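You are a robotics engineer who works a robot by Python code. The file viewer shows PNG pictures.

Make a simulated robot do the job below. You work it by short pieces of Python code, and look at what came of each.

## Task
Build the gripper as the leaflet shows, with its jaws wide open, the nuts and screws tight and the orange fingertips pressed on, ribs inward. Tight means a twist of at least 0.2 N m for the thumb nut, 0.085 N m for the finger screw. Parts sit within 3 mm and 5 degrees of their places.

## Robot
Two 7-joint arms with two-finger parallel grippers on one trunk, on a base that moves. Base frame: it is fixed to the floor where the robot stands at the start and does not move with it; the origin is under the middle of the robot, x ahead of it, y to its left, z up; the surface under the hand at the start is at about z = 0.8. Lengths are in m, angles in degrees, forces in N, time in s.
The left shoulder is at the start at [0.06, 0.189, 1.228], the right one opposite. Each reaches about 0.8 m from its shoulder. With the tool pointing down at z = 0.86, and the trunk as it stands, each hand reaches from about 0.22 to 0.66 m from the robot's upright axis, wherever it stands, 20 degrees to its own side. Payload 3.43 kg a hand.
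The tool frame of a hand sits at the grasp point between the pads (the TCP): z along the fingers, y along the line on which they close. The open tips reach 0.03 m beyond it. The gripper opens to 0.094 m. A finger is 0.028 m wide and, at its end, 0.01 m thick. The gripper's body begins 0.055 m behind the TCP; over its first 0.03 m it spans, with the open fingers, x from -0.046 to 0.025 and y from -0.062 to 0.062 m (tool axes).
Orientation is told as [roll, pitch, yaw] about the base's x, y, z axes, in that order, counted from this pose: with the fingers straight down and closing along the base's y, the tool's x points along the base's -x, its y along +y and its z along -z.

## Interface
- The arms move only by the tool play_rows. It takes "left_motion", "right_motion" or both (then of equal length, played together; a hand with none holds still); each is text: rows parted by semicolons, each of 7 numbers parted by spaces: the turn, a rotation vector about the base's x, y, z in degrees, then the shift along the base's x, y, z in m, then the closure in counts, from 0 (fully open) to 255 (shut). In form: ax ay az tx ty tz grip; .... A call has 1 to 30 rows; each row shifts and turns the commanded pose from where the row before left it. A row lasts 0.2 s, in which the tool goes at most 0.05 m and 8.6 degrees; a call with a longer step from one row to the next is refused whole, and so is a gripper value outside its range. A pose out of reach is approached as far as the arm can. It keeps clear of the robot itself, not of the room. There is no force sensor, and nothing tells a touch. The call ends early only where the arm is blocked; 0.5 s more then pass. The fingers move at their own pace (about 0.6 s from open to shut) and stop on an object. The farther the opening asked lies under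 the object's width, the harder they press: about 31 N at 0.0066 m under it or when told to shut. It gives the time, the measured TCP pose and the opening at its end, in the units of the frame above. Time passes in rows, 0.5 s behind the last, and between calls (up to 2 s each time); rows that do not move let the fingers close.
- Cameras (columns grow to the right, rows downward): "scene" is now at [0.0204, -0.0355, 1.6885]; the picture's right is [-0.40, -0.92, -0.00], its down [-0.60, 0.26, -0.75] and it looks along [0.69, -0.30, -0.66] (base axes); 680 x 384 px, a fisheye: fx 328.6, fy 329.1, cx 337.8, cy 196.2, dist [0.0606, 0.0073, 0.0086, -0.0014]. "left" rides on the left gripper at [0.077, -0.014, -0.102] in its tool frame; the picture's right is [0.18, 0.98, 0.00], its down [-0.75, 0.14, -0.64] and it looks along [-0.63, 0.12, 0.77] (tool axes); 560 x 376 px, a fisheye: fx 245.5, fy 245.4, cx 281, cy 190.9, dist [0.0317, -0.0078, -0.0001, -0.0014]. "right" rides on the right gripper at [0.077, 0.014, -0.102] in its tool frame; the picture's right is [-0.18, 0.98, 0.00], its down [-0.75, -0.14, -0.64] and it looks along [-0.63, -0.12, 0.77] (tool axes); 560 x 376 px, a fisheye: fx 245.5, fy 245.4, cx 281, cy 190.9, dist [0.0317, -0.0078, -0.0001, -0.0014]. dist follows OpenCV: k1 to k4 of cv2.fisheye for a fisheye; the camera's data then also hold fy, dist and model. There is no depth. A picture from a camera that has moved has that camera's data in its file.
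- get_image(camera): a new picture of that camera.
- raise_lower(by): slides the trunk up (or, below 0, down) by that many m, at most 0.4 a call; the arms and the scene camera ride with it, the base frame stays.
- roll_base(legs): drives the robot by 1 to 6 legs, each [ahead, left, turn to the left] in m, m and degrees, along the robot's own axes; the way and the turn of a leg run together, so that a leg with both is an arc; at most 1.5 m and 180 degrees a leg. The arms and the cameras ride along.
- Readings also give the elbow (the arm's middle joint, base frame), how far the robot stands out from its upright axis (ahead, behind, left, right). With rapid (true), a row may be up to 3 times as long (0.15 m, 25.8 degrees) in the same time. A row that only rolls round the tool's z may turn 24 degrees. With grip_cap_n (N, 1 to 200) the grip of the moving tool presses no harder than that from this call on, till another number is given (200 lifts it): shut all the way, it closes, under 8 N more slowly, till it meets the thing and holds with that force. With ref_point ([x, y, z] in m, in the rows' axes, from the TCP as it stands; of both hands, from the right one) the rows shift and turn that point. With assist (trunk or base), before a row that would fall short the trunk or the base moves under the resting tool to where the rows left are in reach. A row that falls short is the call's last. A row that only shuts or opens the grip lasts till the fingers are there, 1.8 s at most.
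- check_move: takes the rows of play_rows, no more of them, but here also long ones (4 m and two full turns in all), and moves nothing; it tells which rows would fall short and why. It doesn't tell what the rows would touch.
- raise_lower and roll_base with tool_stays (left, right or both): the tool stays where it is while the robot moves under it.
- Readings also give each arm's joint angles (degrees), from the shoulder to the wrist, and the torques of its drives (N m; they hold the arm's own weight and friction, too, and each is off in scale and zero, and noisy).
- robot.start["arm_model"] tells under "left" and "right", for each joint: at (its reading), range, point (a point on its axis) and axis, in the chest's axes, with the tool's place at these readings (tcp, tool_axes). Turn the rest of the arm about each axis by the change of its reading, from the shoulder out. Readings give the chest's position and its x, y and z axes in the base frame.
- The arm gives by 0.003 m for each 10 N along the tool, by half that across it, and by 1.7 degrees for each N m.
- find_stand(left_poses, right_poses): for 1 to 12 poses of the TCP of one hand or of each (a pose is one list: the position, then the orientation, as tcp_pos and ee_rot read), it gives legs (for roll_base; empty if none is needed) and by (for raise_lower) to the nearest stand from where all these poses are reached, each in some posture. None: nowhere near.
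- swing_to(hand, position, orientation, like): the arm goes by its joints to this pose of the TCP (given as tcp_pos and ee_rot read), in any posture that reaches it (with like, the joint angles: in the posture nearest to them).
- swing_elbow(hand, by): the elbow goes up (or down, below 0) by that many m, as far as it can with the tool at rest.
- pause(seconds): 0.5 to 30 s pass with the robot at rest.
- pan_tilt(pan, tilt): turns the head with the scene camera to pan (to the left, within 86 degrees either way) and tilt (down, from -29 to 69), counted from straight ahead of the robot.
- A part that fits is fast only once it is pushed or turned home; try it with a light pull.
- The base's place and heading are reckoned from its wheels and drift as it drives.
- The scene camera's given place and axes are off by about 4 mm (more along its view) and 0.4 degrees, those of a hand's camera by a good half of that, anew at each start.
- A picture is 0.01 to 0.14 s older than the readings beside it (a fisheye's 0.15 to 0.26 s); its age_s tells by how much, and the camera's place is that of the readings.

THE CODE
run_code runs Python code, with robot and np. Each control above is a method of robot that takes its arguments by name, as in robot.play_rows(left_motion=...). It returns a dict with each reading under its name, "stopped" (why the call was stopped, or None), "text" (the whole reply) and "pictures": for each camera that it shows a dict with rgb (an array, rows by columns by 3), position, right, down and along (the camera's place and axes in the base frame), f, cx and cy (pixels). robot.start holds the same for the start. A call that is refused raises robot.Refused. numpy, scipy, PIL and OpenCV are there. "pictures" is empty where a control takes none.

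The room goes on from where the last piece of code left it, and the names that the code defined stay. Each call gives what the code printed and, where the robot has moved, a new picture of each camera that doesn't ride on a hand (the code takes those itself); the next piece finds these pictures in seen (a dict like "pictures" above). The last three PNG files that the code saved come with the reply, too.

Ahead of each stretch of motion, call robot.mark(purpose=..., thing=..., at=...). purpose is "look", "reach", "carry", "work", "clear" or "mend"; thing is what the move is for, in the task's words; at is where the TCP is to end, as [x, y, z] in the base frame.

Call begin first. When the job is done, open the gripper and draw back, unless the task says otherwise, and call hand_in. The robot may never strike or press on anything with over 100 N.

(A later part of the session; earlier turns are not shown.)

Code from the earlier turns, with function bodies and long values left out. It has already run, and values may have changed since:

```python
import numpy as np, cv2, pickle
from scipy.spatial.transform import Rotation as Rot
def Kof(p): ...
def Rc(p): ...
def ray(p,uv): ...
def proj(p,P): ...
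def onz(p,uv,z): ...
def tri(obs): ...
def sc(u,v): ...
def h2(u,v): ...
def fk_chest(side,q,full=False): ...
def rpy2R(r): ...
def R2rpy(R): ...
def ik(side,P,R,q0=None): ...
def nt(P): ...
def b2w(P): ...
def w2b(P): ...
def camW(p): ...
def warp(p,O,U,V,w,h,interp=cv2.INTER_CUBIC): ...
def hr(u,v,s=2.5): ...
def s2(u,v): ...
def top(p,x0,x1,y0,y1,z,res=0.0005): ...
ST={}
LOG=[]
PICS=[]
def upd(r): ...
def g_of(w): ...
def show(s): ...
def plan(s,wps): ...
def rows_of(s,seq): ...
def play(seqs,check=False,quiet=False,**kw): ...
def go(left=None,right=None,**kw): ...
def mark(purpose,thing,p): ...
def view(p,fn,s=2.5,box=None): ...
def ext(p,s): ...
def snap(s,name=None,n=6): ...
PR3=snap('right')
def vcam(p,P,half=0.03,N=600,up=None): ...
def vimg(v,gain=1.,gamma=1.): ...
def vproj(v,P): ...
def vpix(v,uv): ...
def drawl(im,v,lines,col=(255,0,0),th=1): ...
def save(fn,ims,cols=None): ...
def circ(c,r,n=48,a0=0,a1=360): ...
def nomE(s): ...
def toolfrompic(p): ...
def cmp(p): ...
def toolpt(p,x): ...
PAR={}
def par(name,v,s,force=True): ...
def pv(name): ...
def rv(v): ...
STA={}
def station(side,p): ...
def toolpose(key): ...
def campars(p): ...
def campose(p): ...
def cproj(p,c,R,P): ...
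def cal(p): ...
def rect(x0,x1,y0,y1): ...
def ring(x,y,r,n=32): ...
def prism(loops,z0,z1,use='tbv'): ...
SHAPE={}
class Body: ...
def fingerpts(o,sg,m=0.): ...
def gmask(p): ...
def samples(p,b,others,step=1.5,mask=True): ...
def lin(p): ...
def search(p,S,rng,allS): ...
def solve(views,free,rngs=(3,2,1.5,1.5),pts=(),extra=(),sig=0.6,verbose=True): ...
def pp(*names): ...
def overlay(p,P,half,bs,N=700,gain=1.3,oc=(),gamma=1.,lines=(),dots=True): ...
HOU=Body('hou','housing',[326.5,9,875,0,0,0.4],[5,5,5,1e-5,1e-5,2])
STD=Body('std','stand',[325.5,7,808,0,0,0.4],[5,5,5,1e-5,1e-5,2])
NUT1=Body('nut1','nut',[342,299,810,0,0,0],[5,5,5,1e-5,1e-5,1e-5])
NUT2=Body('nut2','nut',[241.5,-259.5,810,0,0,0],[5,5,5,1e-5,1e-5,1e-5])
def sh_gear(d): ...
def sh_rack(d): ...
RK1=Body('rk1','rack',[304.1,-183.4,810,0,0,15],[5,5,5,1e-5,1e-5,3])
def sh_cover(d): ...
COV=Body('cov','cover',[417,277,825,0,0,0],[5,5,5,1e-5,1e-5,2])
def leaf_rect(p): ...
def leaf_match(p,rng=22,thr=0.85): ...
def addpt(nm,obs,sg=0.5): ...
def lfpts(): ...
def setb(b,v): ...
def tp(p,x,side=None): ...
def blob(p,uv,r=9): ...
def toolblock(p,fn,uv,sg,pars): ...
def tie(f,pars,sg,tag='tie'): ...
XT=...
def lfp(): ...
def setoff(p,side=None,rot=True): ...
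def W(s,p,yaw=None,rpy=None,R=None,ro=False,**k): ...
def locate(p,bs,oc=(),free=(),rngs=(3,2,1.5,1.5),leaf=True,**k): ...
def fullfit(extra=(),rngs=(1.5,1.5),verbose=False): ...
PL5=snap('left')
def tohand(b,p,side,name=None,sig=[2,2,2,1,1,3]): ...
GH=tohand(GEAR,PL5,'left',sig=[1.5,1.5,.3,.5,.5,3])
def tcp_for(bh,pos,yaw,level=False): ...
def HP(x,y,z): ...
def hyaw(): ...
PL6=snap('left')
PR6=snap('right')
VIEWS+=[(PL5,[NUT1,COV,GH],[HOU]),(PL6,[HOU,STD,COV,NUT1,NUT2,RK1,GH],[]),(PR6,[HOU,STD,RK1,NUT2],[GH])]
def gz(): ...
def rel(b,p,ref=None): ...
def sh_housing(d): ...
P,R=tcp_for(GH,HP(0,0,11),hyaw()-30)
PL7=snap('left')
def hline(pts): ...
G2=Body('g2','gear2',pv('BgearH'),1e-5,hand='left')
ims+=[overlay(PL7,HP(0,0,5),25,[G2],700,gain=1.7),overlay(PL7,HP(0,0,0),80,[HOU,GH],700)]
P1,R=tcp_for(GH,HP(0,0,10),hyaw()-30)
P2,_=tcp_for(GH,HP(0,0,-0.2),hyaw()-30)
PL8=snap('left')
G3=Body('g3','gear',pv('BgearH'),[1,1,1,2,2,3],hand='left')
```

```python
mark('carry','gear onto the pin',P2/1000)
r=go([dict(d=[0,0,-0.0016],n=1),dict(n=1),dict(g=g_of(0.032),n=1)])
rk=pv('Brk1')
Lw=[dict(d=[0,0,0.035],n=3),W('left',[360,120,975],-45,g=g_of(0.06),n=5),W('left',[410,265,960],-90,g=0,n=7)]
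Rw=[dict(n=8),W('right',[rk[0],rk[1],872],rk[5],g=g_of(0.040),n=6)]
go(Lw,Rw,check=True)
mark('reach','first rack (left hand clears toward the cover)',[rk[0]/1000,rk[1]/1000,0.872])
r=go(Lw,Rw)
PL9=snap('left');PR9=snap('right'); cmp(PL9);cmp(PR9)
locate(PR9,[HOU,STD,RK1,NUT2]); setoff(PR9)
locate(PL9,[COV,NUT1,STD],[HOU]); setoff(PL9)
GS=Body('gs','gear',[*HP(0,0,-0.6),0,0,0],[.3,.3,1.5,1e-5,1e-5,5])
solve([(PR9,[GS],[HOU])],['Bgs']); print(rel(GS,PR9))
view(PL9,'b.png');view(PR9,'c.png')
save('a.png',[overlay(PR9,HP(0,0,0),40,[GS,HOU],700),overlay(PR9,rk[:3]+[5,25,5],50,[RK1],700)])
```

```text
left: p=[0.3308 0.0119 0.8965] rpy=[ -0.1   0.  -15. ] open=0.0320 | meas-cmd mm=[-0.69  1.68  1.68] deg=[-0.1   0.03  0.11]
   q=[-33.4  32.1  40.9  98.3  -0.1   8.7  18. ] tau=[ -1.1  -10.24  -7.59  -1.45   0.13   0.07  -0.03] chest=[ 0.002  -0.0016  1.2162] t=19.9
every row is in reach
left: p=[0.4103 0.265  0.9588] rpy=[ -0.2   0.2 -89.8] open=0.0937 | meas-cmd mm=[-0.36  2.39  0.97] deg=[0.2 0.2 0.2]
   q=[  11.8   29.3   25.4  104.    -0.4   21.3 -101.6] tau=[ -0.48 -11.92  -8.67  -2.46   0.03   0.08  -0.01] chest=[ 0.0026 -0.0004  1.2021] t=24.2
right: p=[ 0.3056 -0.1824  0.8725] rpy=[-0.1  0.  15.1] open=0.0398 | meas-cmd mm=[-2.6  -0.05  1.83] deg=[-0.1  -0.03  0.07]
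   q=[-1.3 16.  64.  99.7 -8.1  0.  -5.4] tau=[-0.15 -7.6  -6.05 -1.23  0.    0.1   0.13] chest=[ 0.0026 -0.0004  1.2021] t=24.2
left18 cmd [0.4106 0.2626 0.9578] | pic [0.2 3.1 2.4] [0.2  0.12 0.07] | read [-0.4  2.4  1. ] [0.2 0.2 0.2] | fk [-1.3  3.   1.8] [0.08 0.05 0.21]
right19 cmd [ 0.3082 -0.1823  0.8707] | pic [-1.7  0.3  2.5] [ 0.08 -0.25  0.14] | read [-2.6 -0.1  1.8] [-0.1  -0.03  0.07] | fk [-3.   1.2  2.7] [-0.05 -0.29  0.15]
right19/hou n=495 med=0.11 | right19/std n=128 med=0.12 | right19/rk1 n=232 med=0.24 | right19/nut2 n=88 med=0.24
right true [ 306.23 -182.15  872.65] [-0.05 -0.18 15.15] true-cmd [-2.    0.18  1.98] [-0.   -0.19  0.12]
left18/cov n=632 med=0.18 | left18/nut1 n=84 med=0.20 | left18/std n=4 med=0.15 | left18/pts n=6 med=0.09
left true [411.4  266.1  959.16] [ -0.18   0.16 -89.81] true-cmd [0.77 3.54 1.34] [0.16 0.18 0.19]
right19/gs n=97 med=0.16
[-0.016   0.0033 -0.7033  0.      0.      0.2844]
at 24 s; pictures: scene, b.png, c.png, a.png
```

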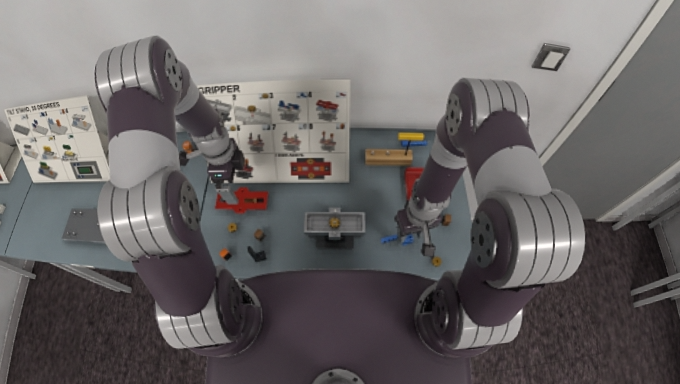

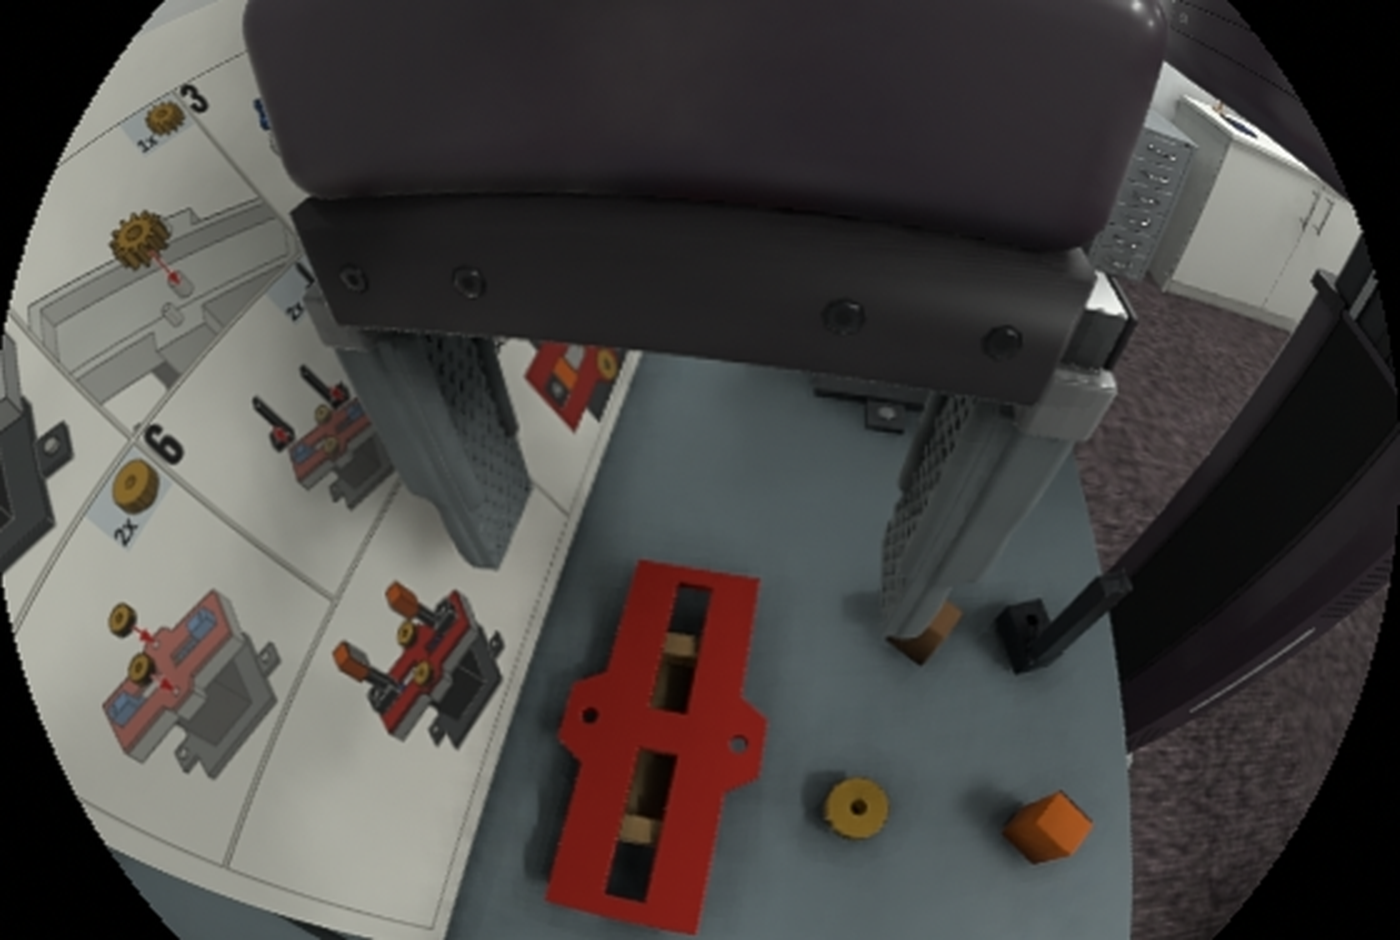

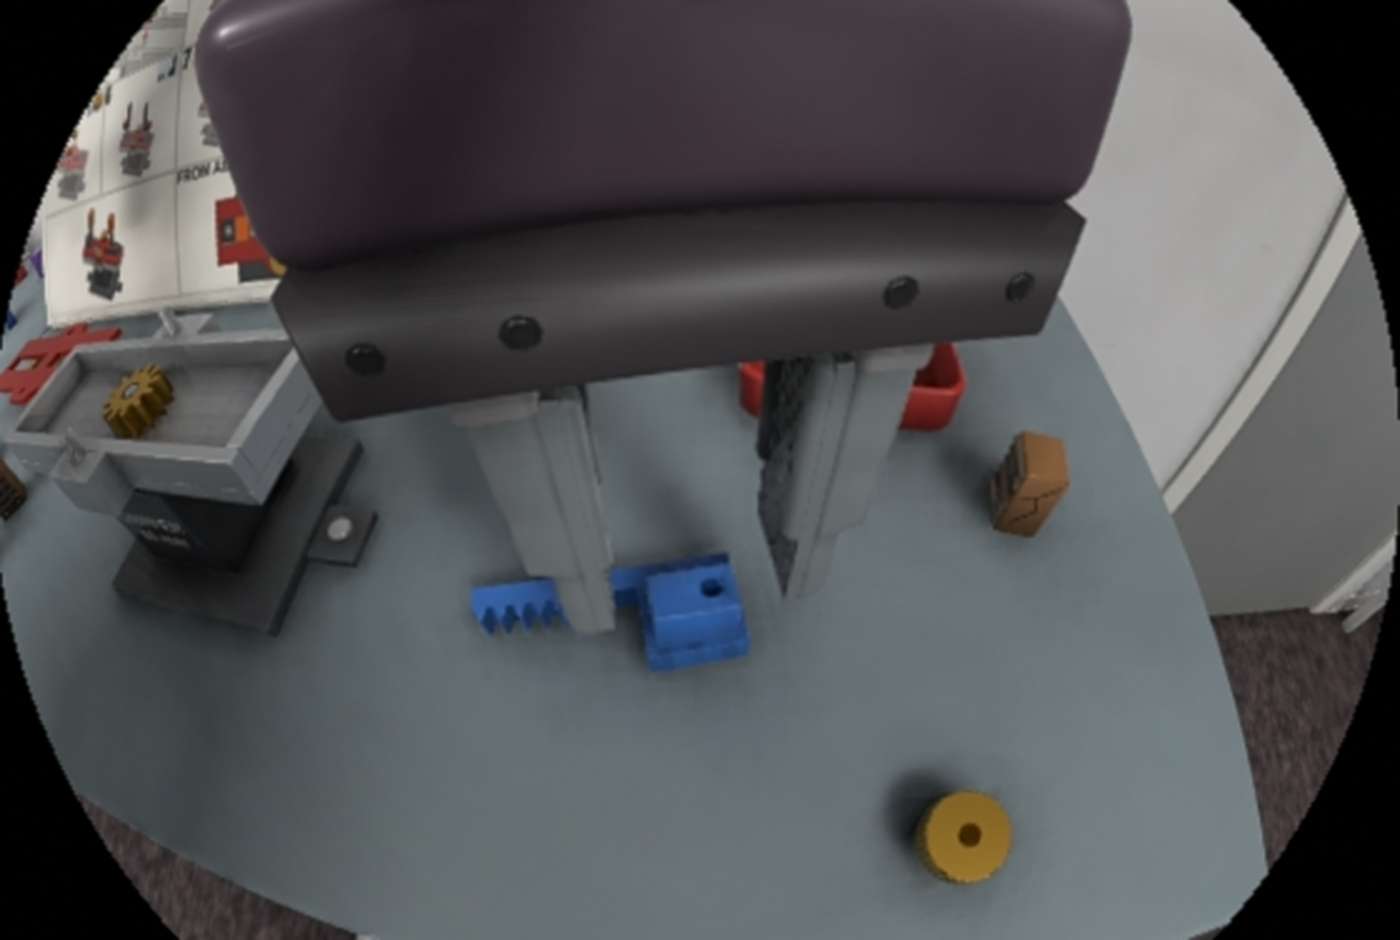

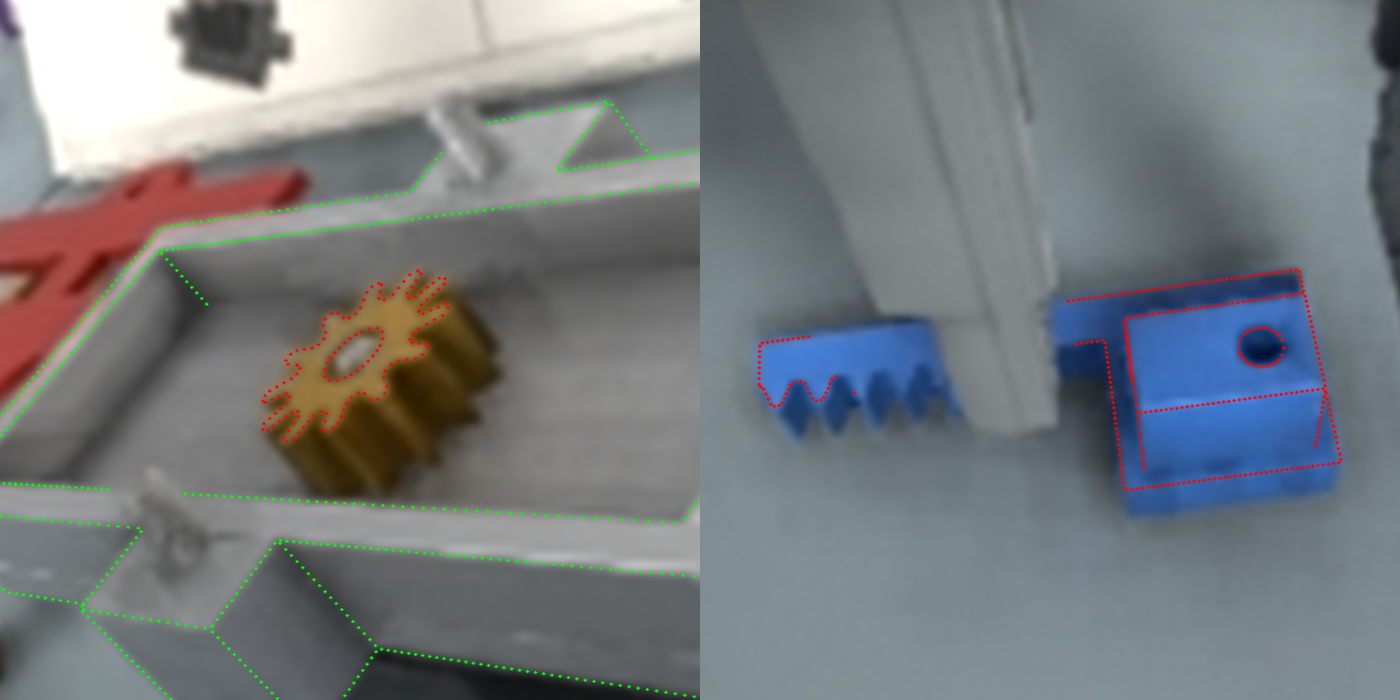

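```python
def sh_rack(d):
    px,py,ph,hy,hr_,xb,xf,y0,y1,ye,xr,xt,t0,pitch,h,wt,wr=d
    P=[[-xf,-y0],[xb,-y0],[xb,ye],[xr,ye]]
    for k in range(7):
        y=t0-k*pitch; P+=[[xr,y+wr],[xt,y+wt],[xt,y-wt],[xr,y-wr]]
    P+=[[xr,y1],[-xf,y1]]
    return [prism(np.array(P),-h,0,'tb'),prism([rect(-px,px,-py,py),ring(0,hy,hr_,16)[::-1]],0,ph,'tv')]
SHAPE['rack']=sh_rack; PAR['Drack']['s'][6]=0.7; PAR['Drack']['s'][14]=0.3; PAR['Drack']['m'][13]=6.2832; PAR['Drack']['s'][13]=0.01
VIEWS+=[(PL7,[HOU,STD,COV,NUT1,RK1,GH],[]),(PR9,[HOU,STD,RK1,NUT2,GS],[]),(PL9,[COV,NUT1],[HOU])]
PAR['Bgs']['s'][:2]=2; XT.append(tie(lambda:pv('Bgs')[:2]-pv('Bhou')[:2],['Bgs','Bhou'],0.2))
fullfit(rngs=(1.5,1.5,1.2)); pp('Eleft','Eright','Bhou','Dhousing','Brk1','Drack','Bcov','Dcover','Bnut1','Bnut2'); setoff(PR9); setoff(PL9); print(rel(GS,PR9))
rk=pv('Brk1').copy()
mark('reach','first rack',[rk[0]/1000,rk[1]/1000,0.843])
r=go(right=[W('right',[rk[0],rk[1],rk[2]+33.5],rk[5]-0.1,n=3),dict(n=1),dict(g=255,n=1)],grip_cap_n=20)
PR10=snap('right'); cmp(PR10)
locate(PR10,[HOU,STD,NUT2]); setoff(PR10)
RH=tohand(RK1,PR10,'right',sig=[1.5,1.5,.5,1,1,3]); pp('Brk1H')
solve([(PR10,[RH],[])],['Brk1H']); pp('Brk1H')
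save('a.png',[overlay(PR10,rk[:3]+[5,25,5],50,[RH],900)])
```

```text
Eleft [ 0.71 -1.94  0.62 -0.13 -0.05  0.08] +- [0.39 0.18 0.58 0.04 0.05 0.05]
Eright [ 0.06 -1.18 -0.04 -0.07 -0.41  0.12] +- [0.4  0.16 0.59 0.04 0.06 0.05]
Bhou [329.88  12.4  876.34   0.     0.    -0.04] +- [0.39 0.24 0.61 0.   0.   0.04]
Dhousing [27.86 76.07 22.46 70.37 11.6  17.59 39.8  13.99 29.68  2.06 10.42  3.91 -1.27] +- [0.04 0.09 0.04 0.09 2.   0.07 0.06 0.05 2.   0.7  3.   0.7  2.  ]
Brk1 [ 306.87 -182.59  809.69    0.      0.     15.07] +- [0.43 0.27 0.63 0.   0.   0.1 ]
Drack [ 7.07 11.78 18.52 -4.98  2.87 22.04  9.11 15.   14.97 66.99 14.56 10.72 64.1   6.28 11.2   0.67  2.2 ] +- [0.05 0.07 0.17 0.14 0.09 0.1  0.11 0.11 0.12 0.16 0.14 0.2  0.12 0.01 0.15 0.15 0.13]
Bcov [419.86 282.67 819.15   0.     0.    -0.06] +- [0.42 0.3  0.63 0.   0.   0.06]
Dcover [28.07 75.97 40.02 19.92 11.93 30.14  3.38  7.7   8.36 67.63  3.  ] +- [0.05 0.09 0.1  0.17 0.18 0.14 0.1  0.03 0.11 0.12 0.  ]
Bnut1 [338.76 300.47 812.42   0.     0.     0.  ] +- [0.42 0.3  0.64 0.   0.   0.  ]
Bnut2 [ 244.69 -259.18  812.36    0.      0.      0.  ] +- [0.46 0.31 0.64 0.   0.   0.  ]
right true [ 306.24 -181.96  872.78] [-0.06 -0.17 15.15] true-cmd [-1.99  0.37  2.11] [-0.01 -0.18  0.12]
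left true [410.99 265.63 959.21] [ -0.16   0.17 -89.82] true-cmd [0.36 3.07 1.39] [0.17 0.16 0.18]
[-0.0056  0.004  -0.71    0.      0.      0.2431]
right: p=[ 0.3085 -0.1823  0.8429] rpy=[ 0.   0.1 15.1] open=0.0234 | meas-cmd mm=[-0.33  0.67  1.82] deg=[-0.03  0.1   0.13]
   q=[-1.1 18.4 71.6 89.7 -7.1  0.2 -6.5] tau=[-0.38 -7.52 -5.34 -1.1  -0.01  0.06  0.13] chest=[ 0.0025 -0.0005  1.2021] t=26.1
first frames differ
right20 cmd [ 0.3089 -0.183   0.8411] | pic [-0.9  1.3  1.3] [ 0.09 -0.02  0.15] | read [-0.3  0.7  1.8] [-0.03  0.1   0.13] | fk [-1.7  0.9  2.2] [-0.08 -0.1   0.12]
right20/hou n=406 med=0.12 | right20/std n=127 med=0.18 | right20/nut2 n=123 med=0.27
right true [ 308.09 -182.76  842.45] [-0.01 -0.03 15.15] true-cmd [-0.78  0.2   1.37] [ 0.   -0.03  0.19]
Brk1H [ -1.15   0.49 -32.77   0.01   0.03  -0.09] +- [1.5 1.5 0.5 1.  1.  3. ]
right20/rk1H n=205 med=0.20
Brk1H [ -1.36  -0.1  -32.69   0.43   2.14  -0.19] +- [0.21 0.13 0.41 0.32 0.25 0.21]
at 26 s; pictures: scene, a.png
```

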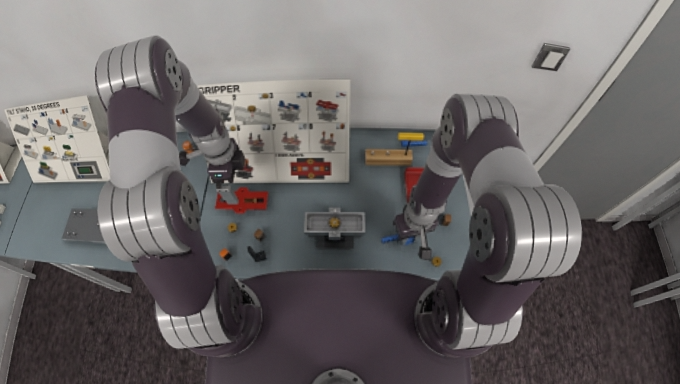

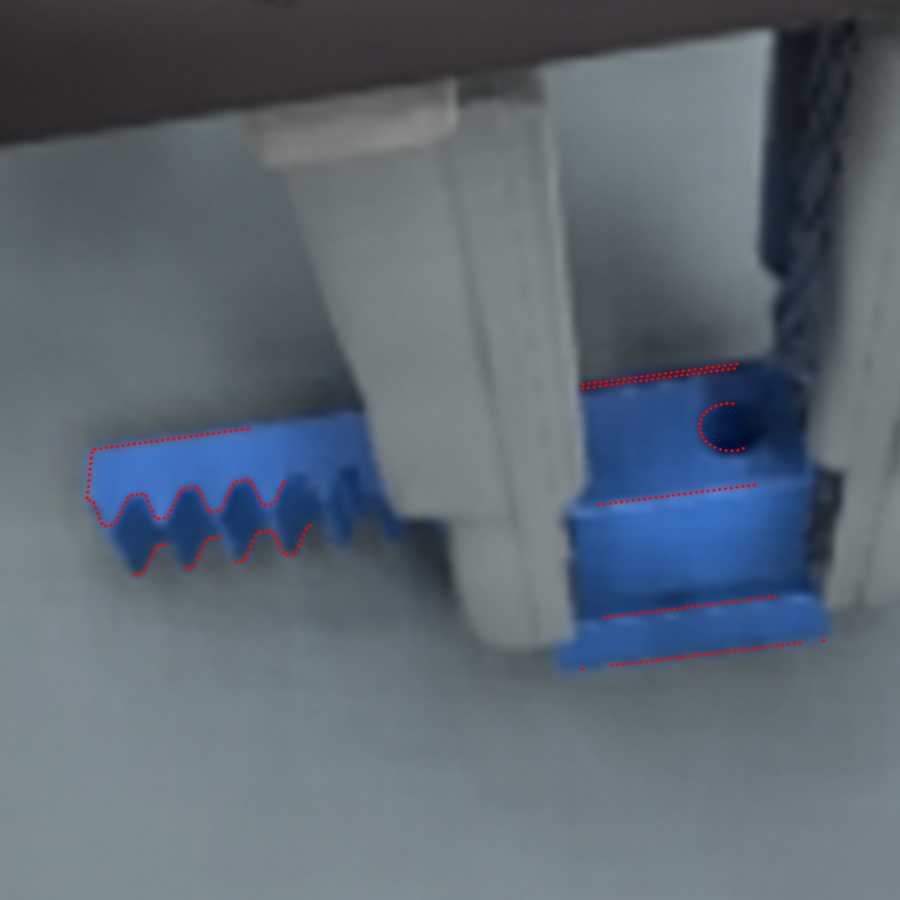

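```python
RH=tohand(RK1,PR10,'right',sig=[.5,1,.2,.15,.15,1])
solve([(PR10,[RH],[])],['Brk1H']); pp('Brk1H')
P,R=tcp_for(RH,HP(-0.2,-54.7,15),hyaw()); print(P,R2rpy(R))
wp=[W('right',[309,-181,890],13,n=3),W('right',[318,-135,938],7,n=3),W('right',P+[0,-8,12],R=R,n=4),W('right',P,R=R,n=2),dict(n=1)]
go(right=wp,check=True)
mark('carry','first rack into the housing',P/1000)
r=go(right=wp)
PR11=snap('right'); cmp(PR11)
solve([(PR11,[RH],[])],['Brk1H']); pp('Brk1H')
locate(PR11,[HOU,STD,GS,COV,NUT1,NUT2],[RH]); setoff(PR11); print('rack rel',rel(RH,PR11))
view(PR11,'b.png'); save('a.png',[overlay(PR11,HP(0,-30,0),60,[RH,HOU,GS],1100)])
```

```text
right20/rk1H n=199 med=0.16
Brk1H [ -1.39  -0.17 -32.72   0.03   0.05   0.03] +- [0.11 0.09 0.17 0.13 0.13 0.14]
[331.0282 -42.1268 924.0597] [ 0.      0.     -0.0686]
every row is in reach
right: p=[ 0.3315 -0.0418  0.9228] rpy=[-0.4 -0.3 -0.2] open=0.0236 | meas-cmd mm=[-0.35  0.51  0.11] deg=[-0.4  -0.3  -0.13]
   q=[-28.6  13.7  55.7  95.1  -1.6  15.3  30.7] tau=[ 0.21 -8.59 -7.11 -2.67  0.08  0.    0.08] chest=[0.0026 0.0001 1.2021] t=28.9
right21 cmd [ 0.3318 -0.0423  0.9227] | pic [-1.7  0.2 -1.5] [-0.22 -0.34 -0.12] | read [-0.3  0.5  0.1] [-0.4  -0.3  -0.13] | fk [-2.3  0.8  1.1] [-0.36 -0.37 -0.1 ]
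right21/rk1H n=201 med=0.17
Brk1H [ -1.37  -0.06 -32.71   0.01   0.18  -0.1 ] +- [0.11 0.1  0.17 0.13 0.13 0.14]
right21/hou n=689 med=0.11 | right21/std n=105 med=0.31 | right21/gs n=165 med=0.24 | right21/cov n=347 med=0.20 | right21/nut2 n=56 med=0.20
right true [330.73 -42.04 926.03] [-0.31 -0.24 -0.18] true-cmd [-1.08  0.28  3.34] [-0.31 -0.23 -0.12]
rack rel [ -0.3446 -54.6862  16.9736  -0.301   -0.05    -0.243 ]
at 29 s; pictures: scene, b.png, a.png
```

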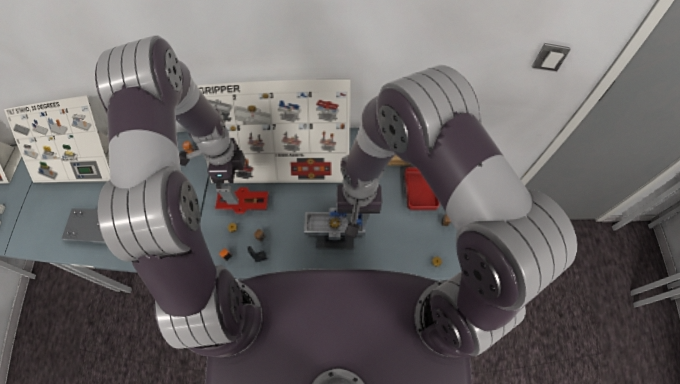

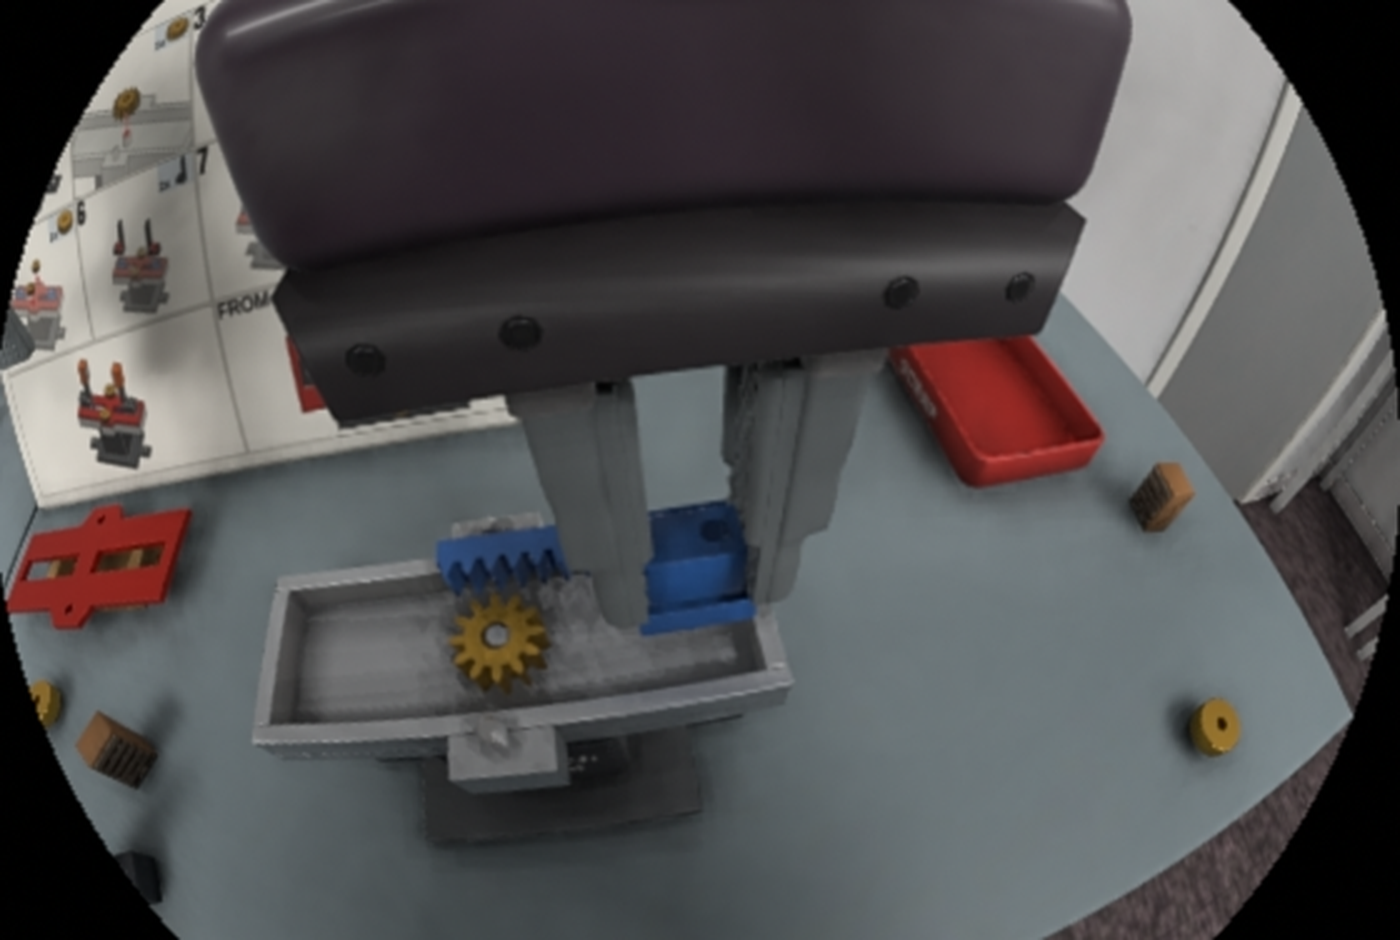

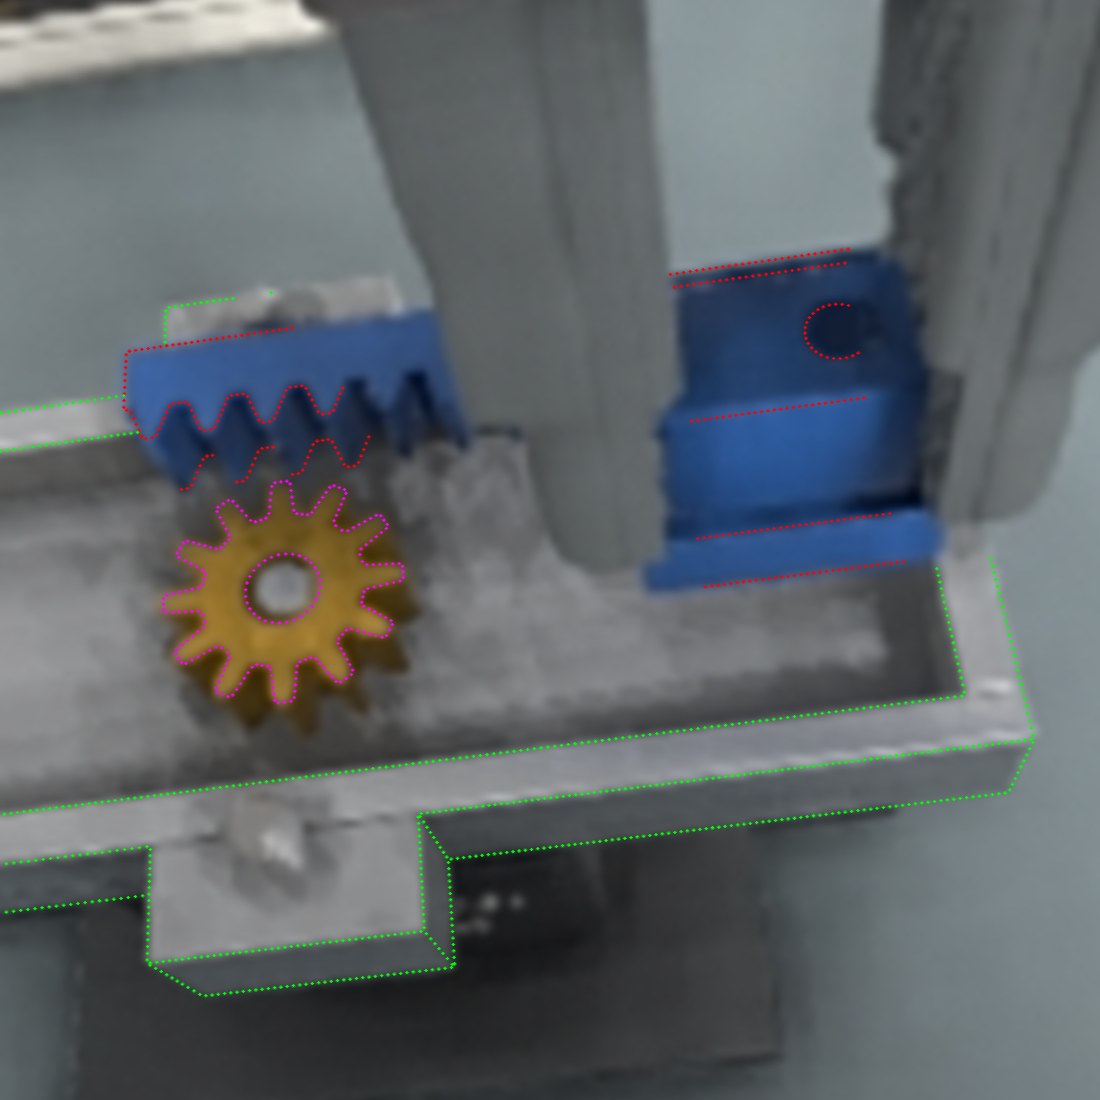

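```python
VIEWS+=[(PR11,[HOU,STD,GS,COV,NUT2,RH],[])]
res=fullfit(rngs=(1.5,1.2),verbose=False); pp('Eleft','Eright','Bhou','Dhousing','Brk1H',station('right',PR11)); setoff(PR11); print('rack rel',rel(RH,PR11),'gear',rel(GS,PR11))
P,R=tcp_for(RH,HP(-0.25,-54.7,12.6),hyaw())
mark('carry','first rack into the housing',P/1000)
r=go(right=[W('right',P,R=R,n=2)])
PR12=snap('right'); cmp(PR12)
locate(PR12,[HOU,STD,GS,COV,NUT2],[RH]); setoff(PR12); print('rack rel',rel(RH,PR12))
```

```text
Eleft [ 0.58 -1.96  0.78 -0.14 -0.03  0.08] +- [0.34 0.17 0.39 0.04 0.05 0.05]
Eright [-0.03 -1.15  0.06 -0.06 -0.39  0.12] +- [0.34 0.15 0.39 0.04 0.05 0.05]
Bhou [329.95  12.38 875.88   0.     0.    -0.05] +- [0.34 0.23 0.42 0.   0.   0.04]
Dhousing [27.85 76.03 22.44 70.34 11.6  17.56 39.79 13.97 29.68  2.06 10.42  3.91 -1.27] +- [0.04 0.09 0.03 0.09 2.   0.07 0.05 0.04 2.   0.7  3.   0.7  2.  ]
Brk1H [ -1.29  -0.07 -32.74   0.     0.14  -0.05] +- [0.31 0.21 0.19 0.14 0.14 0.17]
Tr28.9 [ 0.16 -0.08  3.3   0.    0.06  0.  ] +- [0.23 0.25 0.24 0.04 0.05 0.04]
right true [330.74 -41.97 925.6 ] [-0.31 -0.27 -0.19] true-cmd [-1.06  0.35  2.91] [-0.31 -0.27 -0.12]
rack rel [ -0.298  -54.5962  16.9788  -0.3095  -0.1263  -0.1922] gear [-0.0016  0.2888 -0.7502  0.      0.      0.1382]
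right: p=[ 0.332  -0.0416  0.9198] rpy=[-0.2 -0.2 -0. ] open=0.0236 | meas-cmd mm=[-0.    0.99  1.5 ] deg=[-0.2 -0.2 -0. ]
   q=[-28.5  14.4  55.9  94.6  -1.5  14.9  30.5] tau=[-0.48 -9.11 -7.04 -2.68 -0.02  0.05  0.16] chest=[0.0026 0.0001 1.2021] t=29.5
right22 cmd [ 0.332  -0.0426  0.9183] | pic [-1.7  0.3  0.4] [-0.24 -0.3  -0.08] | read [-0.   1.   1.5] [-0.2 -0.2 -0. ] | fk [-1.9  1.   1.7] [-0.32 -0.35 -0.17]
right22/hou n=708 med=0.11 | right22/std n=105 med=0.34 | right22/gs n=171 med=0.16 | right22/cov n=338 med=0.18 | right22/nut2 n=56 med=0.13
right true [331.24 -41.9  920.48] [-0.25 -0.24 -0.11] true-cmd [-0.76  0.7   2.18] [-0.25 -0.24 -0.12]
rack rel [  0.1844 -54.4882  11.8636  -0.2433  -0.0984  -0.1156]
at 30 s; pictures: scene
```

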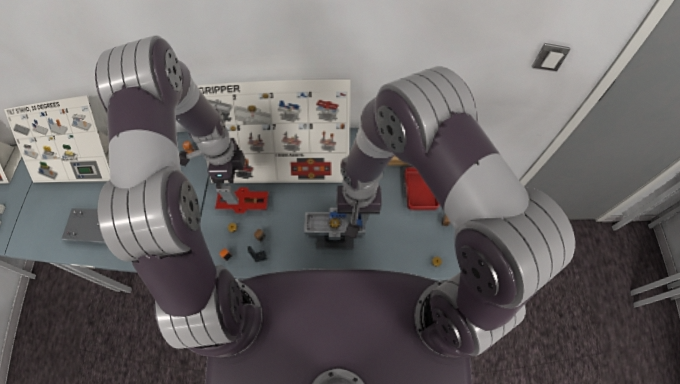

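```python
def resnap(s,n=6):
    p=snap(s,n=n); p['t']=ST['t']+0.1*(1+sum(1 for q in PICS[:-1] if q['cam']==s and abs(q['t']-ST['t'])<0.55)-1); return p
q=resnap('right'); print(q['t'],q['age_s'],PR12['age_s'],q['position']-PR12['position']); cmp(q)
locate(q,[HOU,STD,GS,COV,NUT2],[RH]); print('rack rel',rel(RH,q))
print([ (L['time']) for L in LOG])
```

```text
29.6 0.182 0.182 [0. 0. 0.]
right23 cmd [ 0.332  -0.0426  0.9183] | pic [-1.7  0.3  0.4] [-0.24 -0.3  -0.08] | read [-0.   1.   1.5] [-0.2 -0.2 -0. ] | fk [-1.9  1.   1.7] [-0.32 -0.35 -0.17]
right23/hou n=707 med=0.11 | right23/std n=103 med=0.29 | right23/gs n=171 med=0.16 | right23/cov n=338 med=0.18 | right23/nut2 n=56 med=0.14
rack rel [  0.1878 -54.4847  11.8575  -0.2427  -0.1018  -0.1131]
[4.0, 5.8, 8.8, 10.2, 12.4, 16.6, 17.7, 18.9, 19.9, 24.2, 26.1, 28.9, 29.5]
at 30 s; pictures: none, as the robot has not moved
```

```python
def rest(s=0.5):
    r=robot.pause(seconds=s); upd(r); return r
rest(); show('right')
PR13=snap('right'); cmp(PR13)
locate(PR13,[HOU,STD,GS,COV,NUT2],[RH]); setoff(PR13); print('rack rel',rel(RH,PR13))
```

```text
right: p=[ 0.332  -0.0416  0.9198] rpy=[-0.4 -0.3 -0.1] open=0.0236 | meas-cmd mm=[-0.    0.99  1.5 ] deg=[-0.4  -0.3  -0.11]
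   q=[-28.5  14.4  55.9  94.6  -1.6  14.9  30.6] tau=[-0.17 -8.87 -7.47 -2.63  0.    0.06  0.16] chest=[0.0026 0.0001 1.2021] t=30.0
right24 cmd [ 0.332  -0.0426  0.9183] | pic [-1.7  0.3  0.4] [-0.28 -0.31 -0.08] | read [-0.   1.   1.5] [-0.4  -0.3  -0.11] | fk [-1.9  0.9  1.7] [-0.35 -0.37 -0.17]
right24/hou n=708 med=0.13 | right24/std n=107 med=0.33 | right24/gs n=171 med=0.17 | right24/cov n=338 med=0.17 | right24/nut2 n=56 med=0.15
right true [331.28 -41.78 919.59] [-0.25 -0.3  -0.11] true-cmd [-0.72  0.82  1.29] [-0.25 -0.29 -0.11]
rack rel [  0.2541 -54.3755  10.9678  -0.2505  -0.1544  -0.1113]
at 30 s; pictures: scene
```

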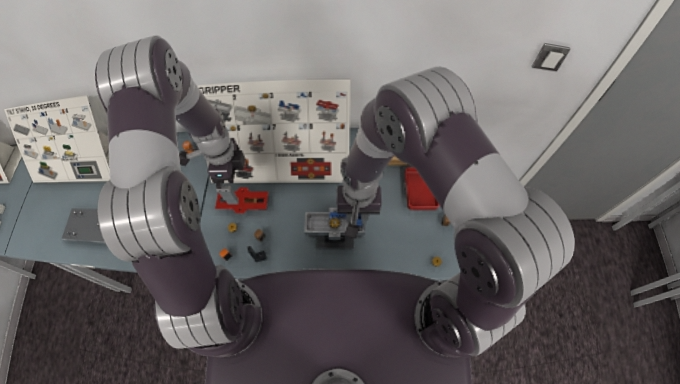

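```python
VIEWS=[v for v in VIEWS if v[0] is not PR11]+[(PR13,[HOU,STD,GS,COV,NUT2,RH],[])]
for k in ['Tl5.8','Tr5.8','Tl8.8','Tr8.8','Tl10.2','Tl16.6','Tl17.7','Tr24.2','Tl24.2']: PAR[k]['s'][:3]=1.3
_play=play
def go(left=None,right=None,hold=3,**kw):
    seqs={}
    if left: seqs['left']=plan('left',left)
    if right: seqs['right']=plan('right',right)
    n=max(len(v) for v in seqs.values())
    if not kw.get('check'): seqs={s:v+[v[-1]]*(n+hold-len(v)) for s,v in seqs.items()}
    return play(seqs,**kw)
P1,R=tcp_for(RH,HP(-0.25,-54.5,10.9),hyaw()+0.1); P2,_=tcp_for(RH,HP(-0.25,-54.5,-0.5),hyaw()+0.1)
mark('carry','first rack into the housing',P2/1000)
r=go(right=[W('right',P1,R=R,n=1),W('right',P2,n=4)])
PR14=snap('right'); cmp(PR14)
locate(PR14,[HOU,STD,COV,NUT2],[RH,GS]); setoff(PR14); print('rack rel',rel(RH,PR14))
R3=Body('r3','rack',pv('Brk1H'),[1,1,1,1,1,1],hand='right'); solve([(PR14,[R3,GS],[HOU])],['Br3']); pp('Brk1H','Br3'); print(rel(R3,PR14))
save('a.png',[overlay(PR14,HP(0,-30,0),55,[],800),overlay(PR14,HP(0,-30,0),55,[RH,HOU,GS],800)])
```

```text
right: p=[ 0.3333 -0.0419  0.9097] rpy=[-0.2 -0.3 -0.1] open=0.0236 | meas-cmd mm=[1.65 0.97 2.87] deg=[-0.2 -0.3 -0.2]
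   q=[-28.6  16.4  56.5  93.3  -1.5  13.5  30.6] tau=[-0.05 -8.41 -6.24 -1.95 -0.1   0.13  0.16] chest=[0.0025 0.0003 1.2021] t=31.7
right25 cmd [ 0.3317 -0.0429  0.9068] | pic [-0.7  2.6  1. ] [-0.18 -0.33 -0.14] | read [1.6 1.  2.9] [-0.2 -0.3 -0.2] | fk [-1.3  2.3  2.1] [-0.25 -0.43 -0.26]
right25/hou n=798 med=0.13 | right25/std n=113 med=0.24 | right25/cov n=315 med=0.15 | right25/nut2 n=58 med=0.18
right true [331.25 -41.16 908.31] [-0.19 -0.28 -0.12] true-cmd [-0.42  1.71  1.48] [-0.19 -0.28 -0.22]
rack rel [  0.2156 -53.7133  -0.3097  -0.1817  -0.138   -0.1217]
right25/r3 n=169 med=0.35 | right25/gs n=179 med=0.13
Brk1H [ -1.29  -0.07 -32.74   0.     0.14  -0.05] +- [0.31 0.21 0.19 0.14 0.14 0.17]
Br3 [ -1.47  -0.12 -32.15   0.05   1.33  -0.45] +- [0.32 0.15 0.6  0.43 0.29 0.24]
[  0.0315 -53.7691   0.2777  -0.1347   1.0535  -0.5253]
at 32 s; pictures: scene, a.png
```

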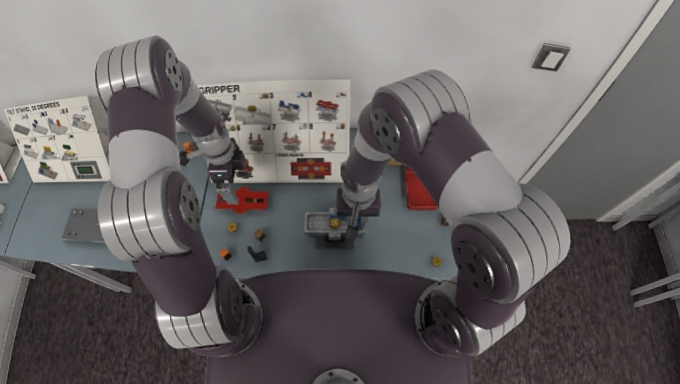

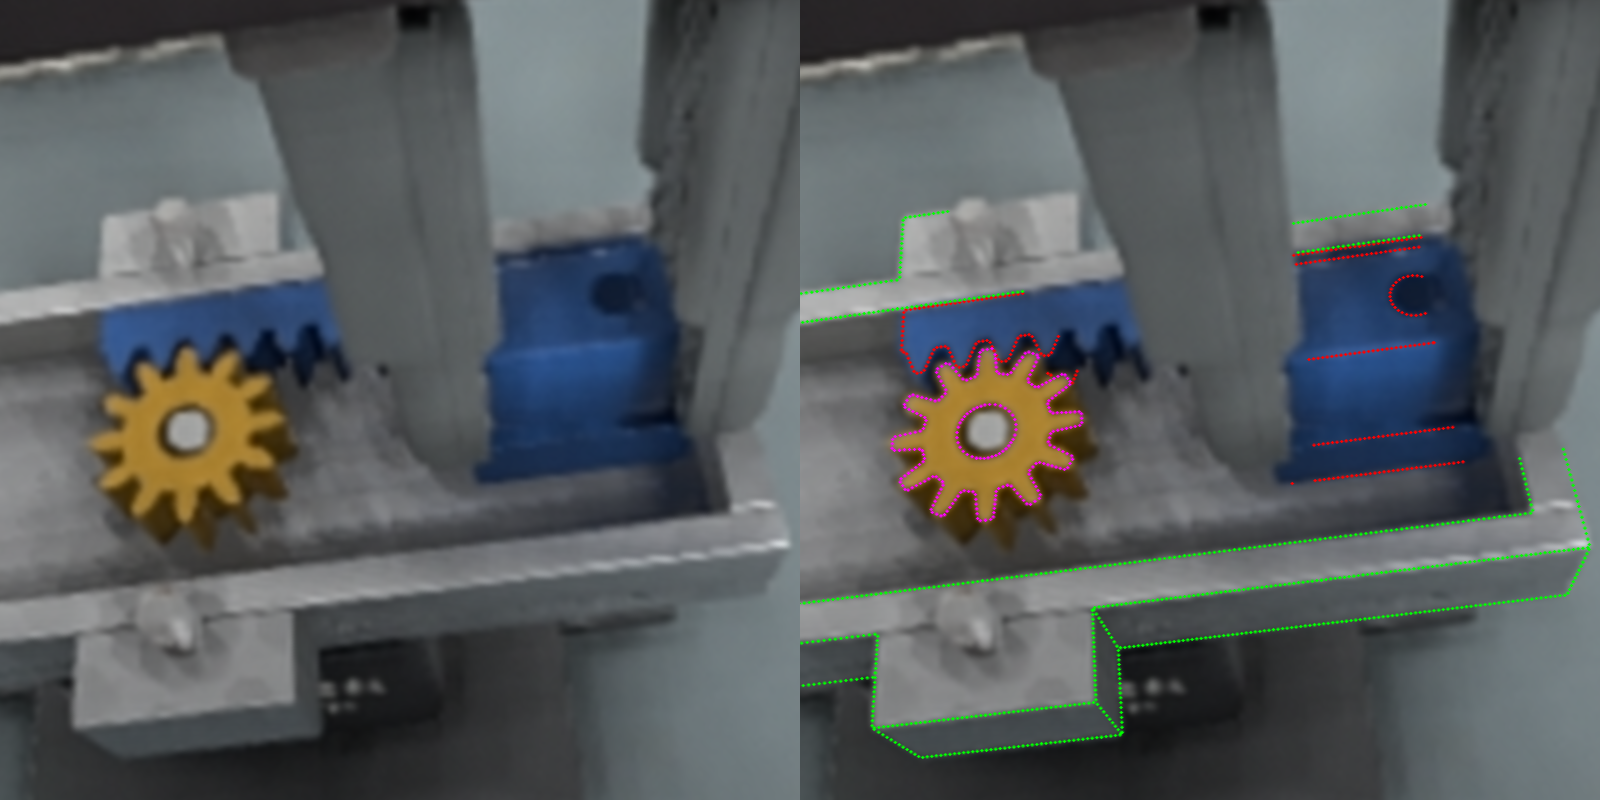

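```python
mark('carry','first rack into the housing',P2/1000)
r=go(right=[dict(d=[0,-0.0009,-0.0004],n=1),dict(n=1),dict(g=g_of(0.034),n=1)],hold=0)
wp=[dict(d=[0,0,0.04],n=3),W('right',[420,-130,1000],0,g=g_of(0.04),n=5),W('right',[570,-214,995],0,n=7)]
go(right=wp,check=True)
mark('reach','second rack',[0.57,-0.214,0.995])
r=go(right=wp)
PR15=snap('right'); cmp(PR15); PS3=snap('scene')
leaf_match(PR15); locate(PR15,[]if False else [STD],[HOU]); setoff(PR15)
view(PR15,'b.png')
save('a.png',[overlay(PS3,tp(PR15,[50,0,-70]),110,[],800),overlay(PS3,HP(0,0,0),90,[],800)])
```

```text
right: p=[ 0.3304 -0.0423  0.9073] rpy=[-0.2 -0.1 -0.2] open=0.0345 | meas-cmd mm=[-1.23  1.5   0.87] deg=[-0.2 -0.1 -0.3]
   q=[-28.4  16.4  56.6  93.4  -1.4  13.5  30.3] tau=[-0.15 -8.6  -6.9  -2.39 -0.07  0.09  0.15] chest=[0.0026 0.0002 1.2021] t=32.6
every row is in reach
right: p=[ 0.5705 -0.2146  0.9929] rpy=[-0.3 -0.2 -0.1] open=0.0394 | meas-cmd mm=[ 0.04  1.08 -0.62] deg=[-0.3 -0.2 -0.1]
   q=[ 3.2 44.2 27.1 57.4 -0.3 51.  -2.5] tau=[ -0.22 -14.16  -9.74  -5.02  -0.01   0.01   0.15] chest=[ 0.0038 -0.0005  1.2097] t=36.3
right26 cmd [ 0.5704 -0.2157  0.9935] | pic [-0.7  1.5 -0.9] [-0.3  -0.28 -0.01] | read [ 0.   1.1 -0.6] [-0.3 -0.2 -0.1] | fk [-1.8  1.7  1.1] [-0.31 -0.24 -0.13]
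right26/pts n=2 med=0.04
right true [ 569.6  -214.03  993.4 ] [-0.29 -0.24 -0.06] true-cmd [-0.81  1.68 -0.12] [-0.29 -0.24 -0.06]
at 36 s; pictures: scene, b.png, a.png
```

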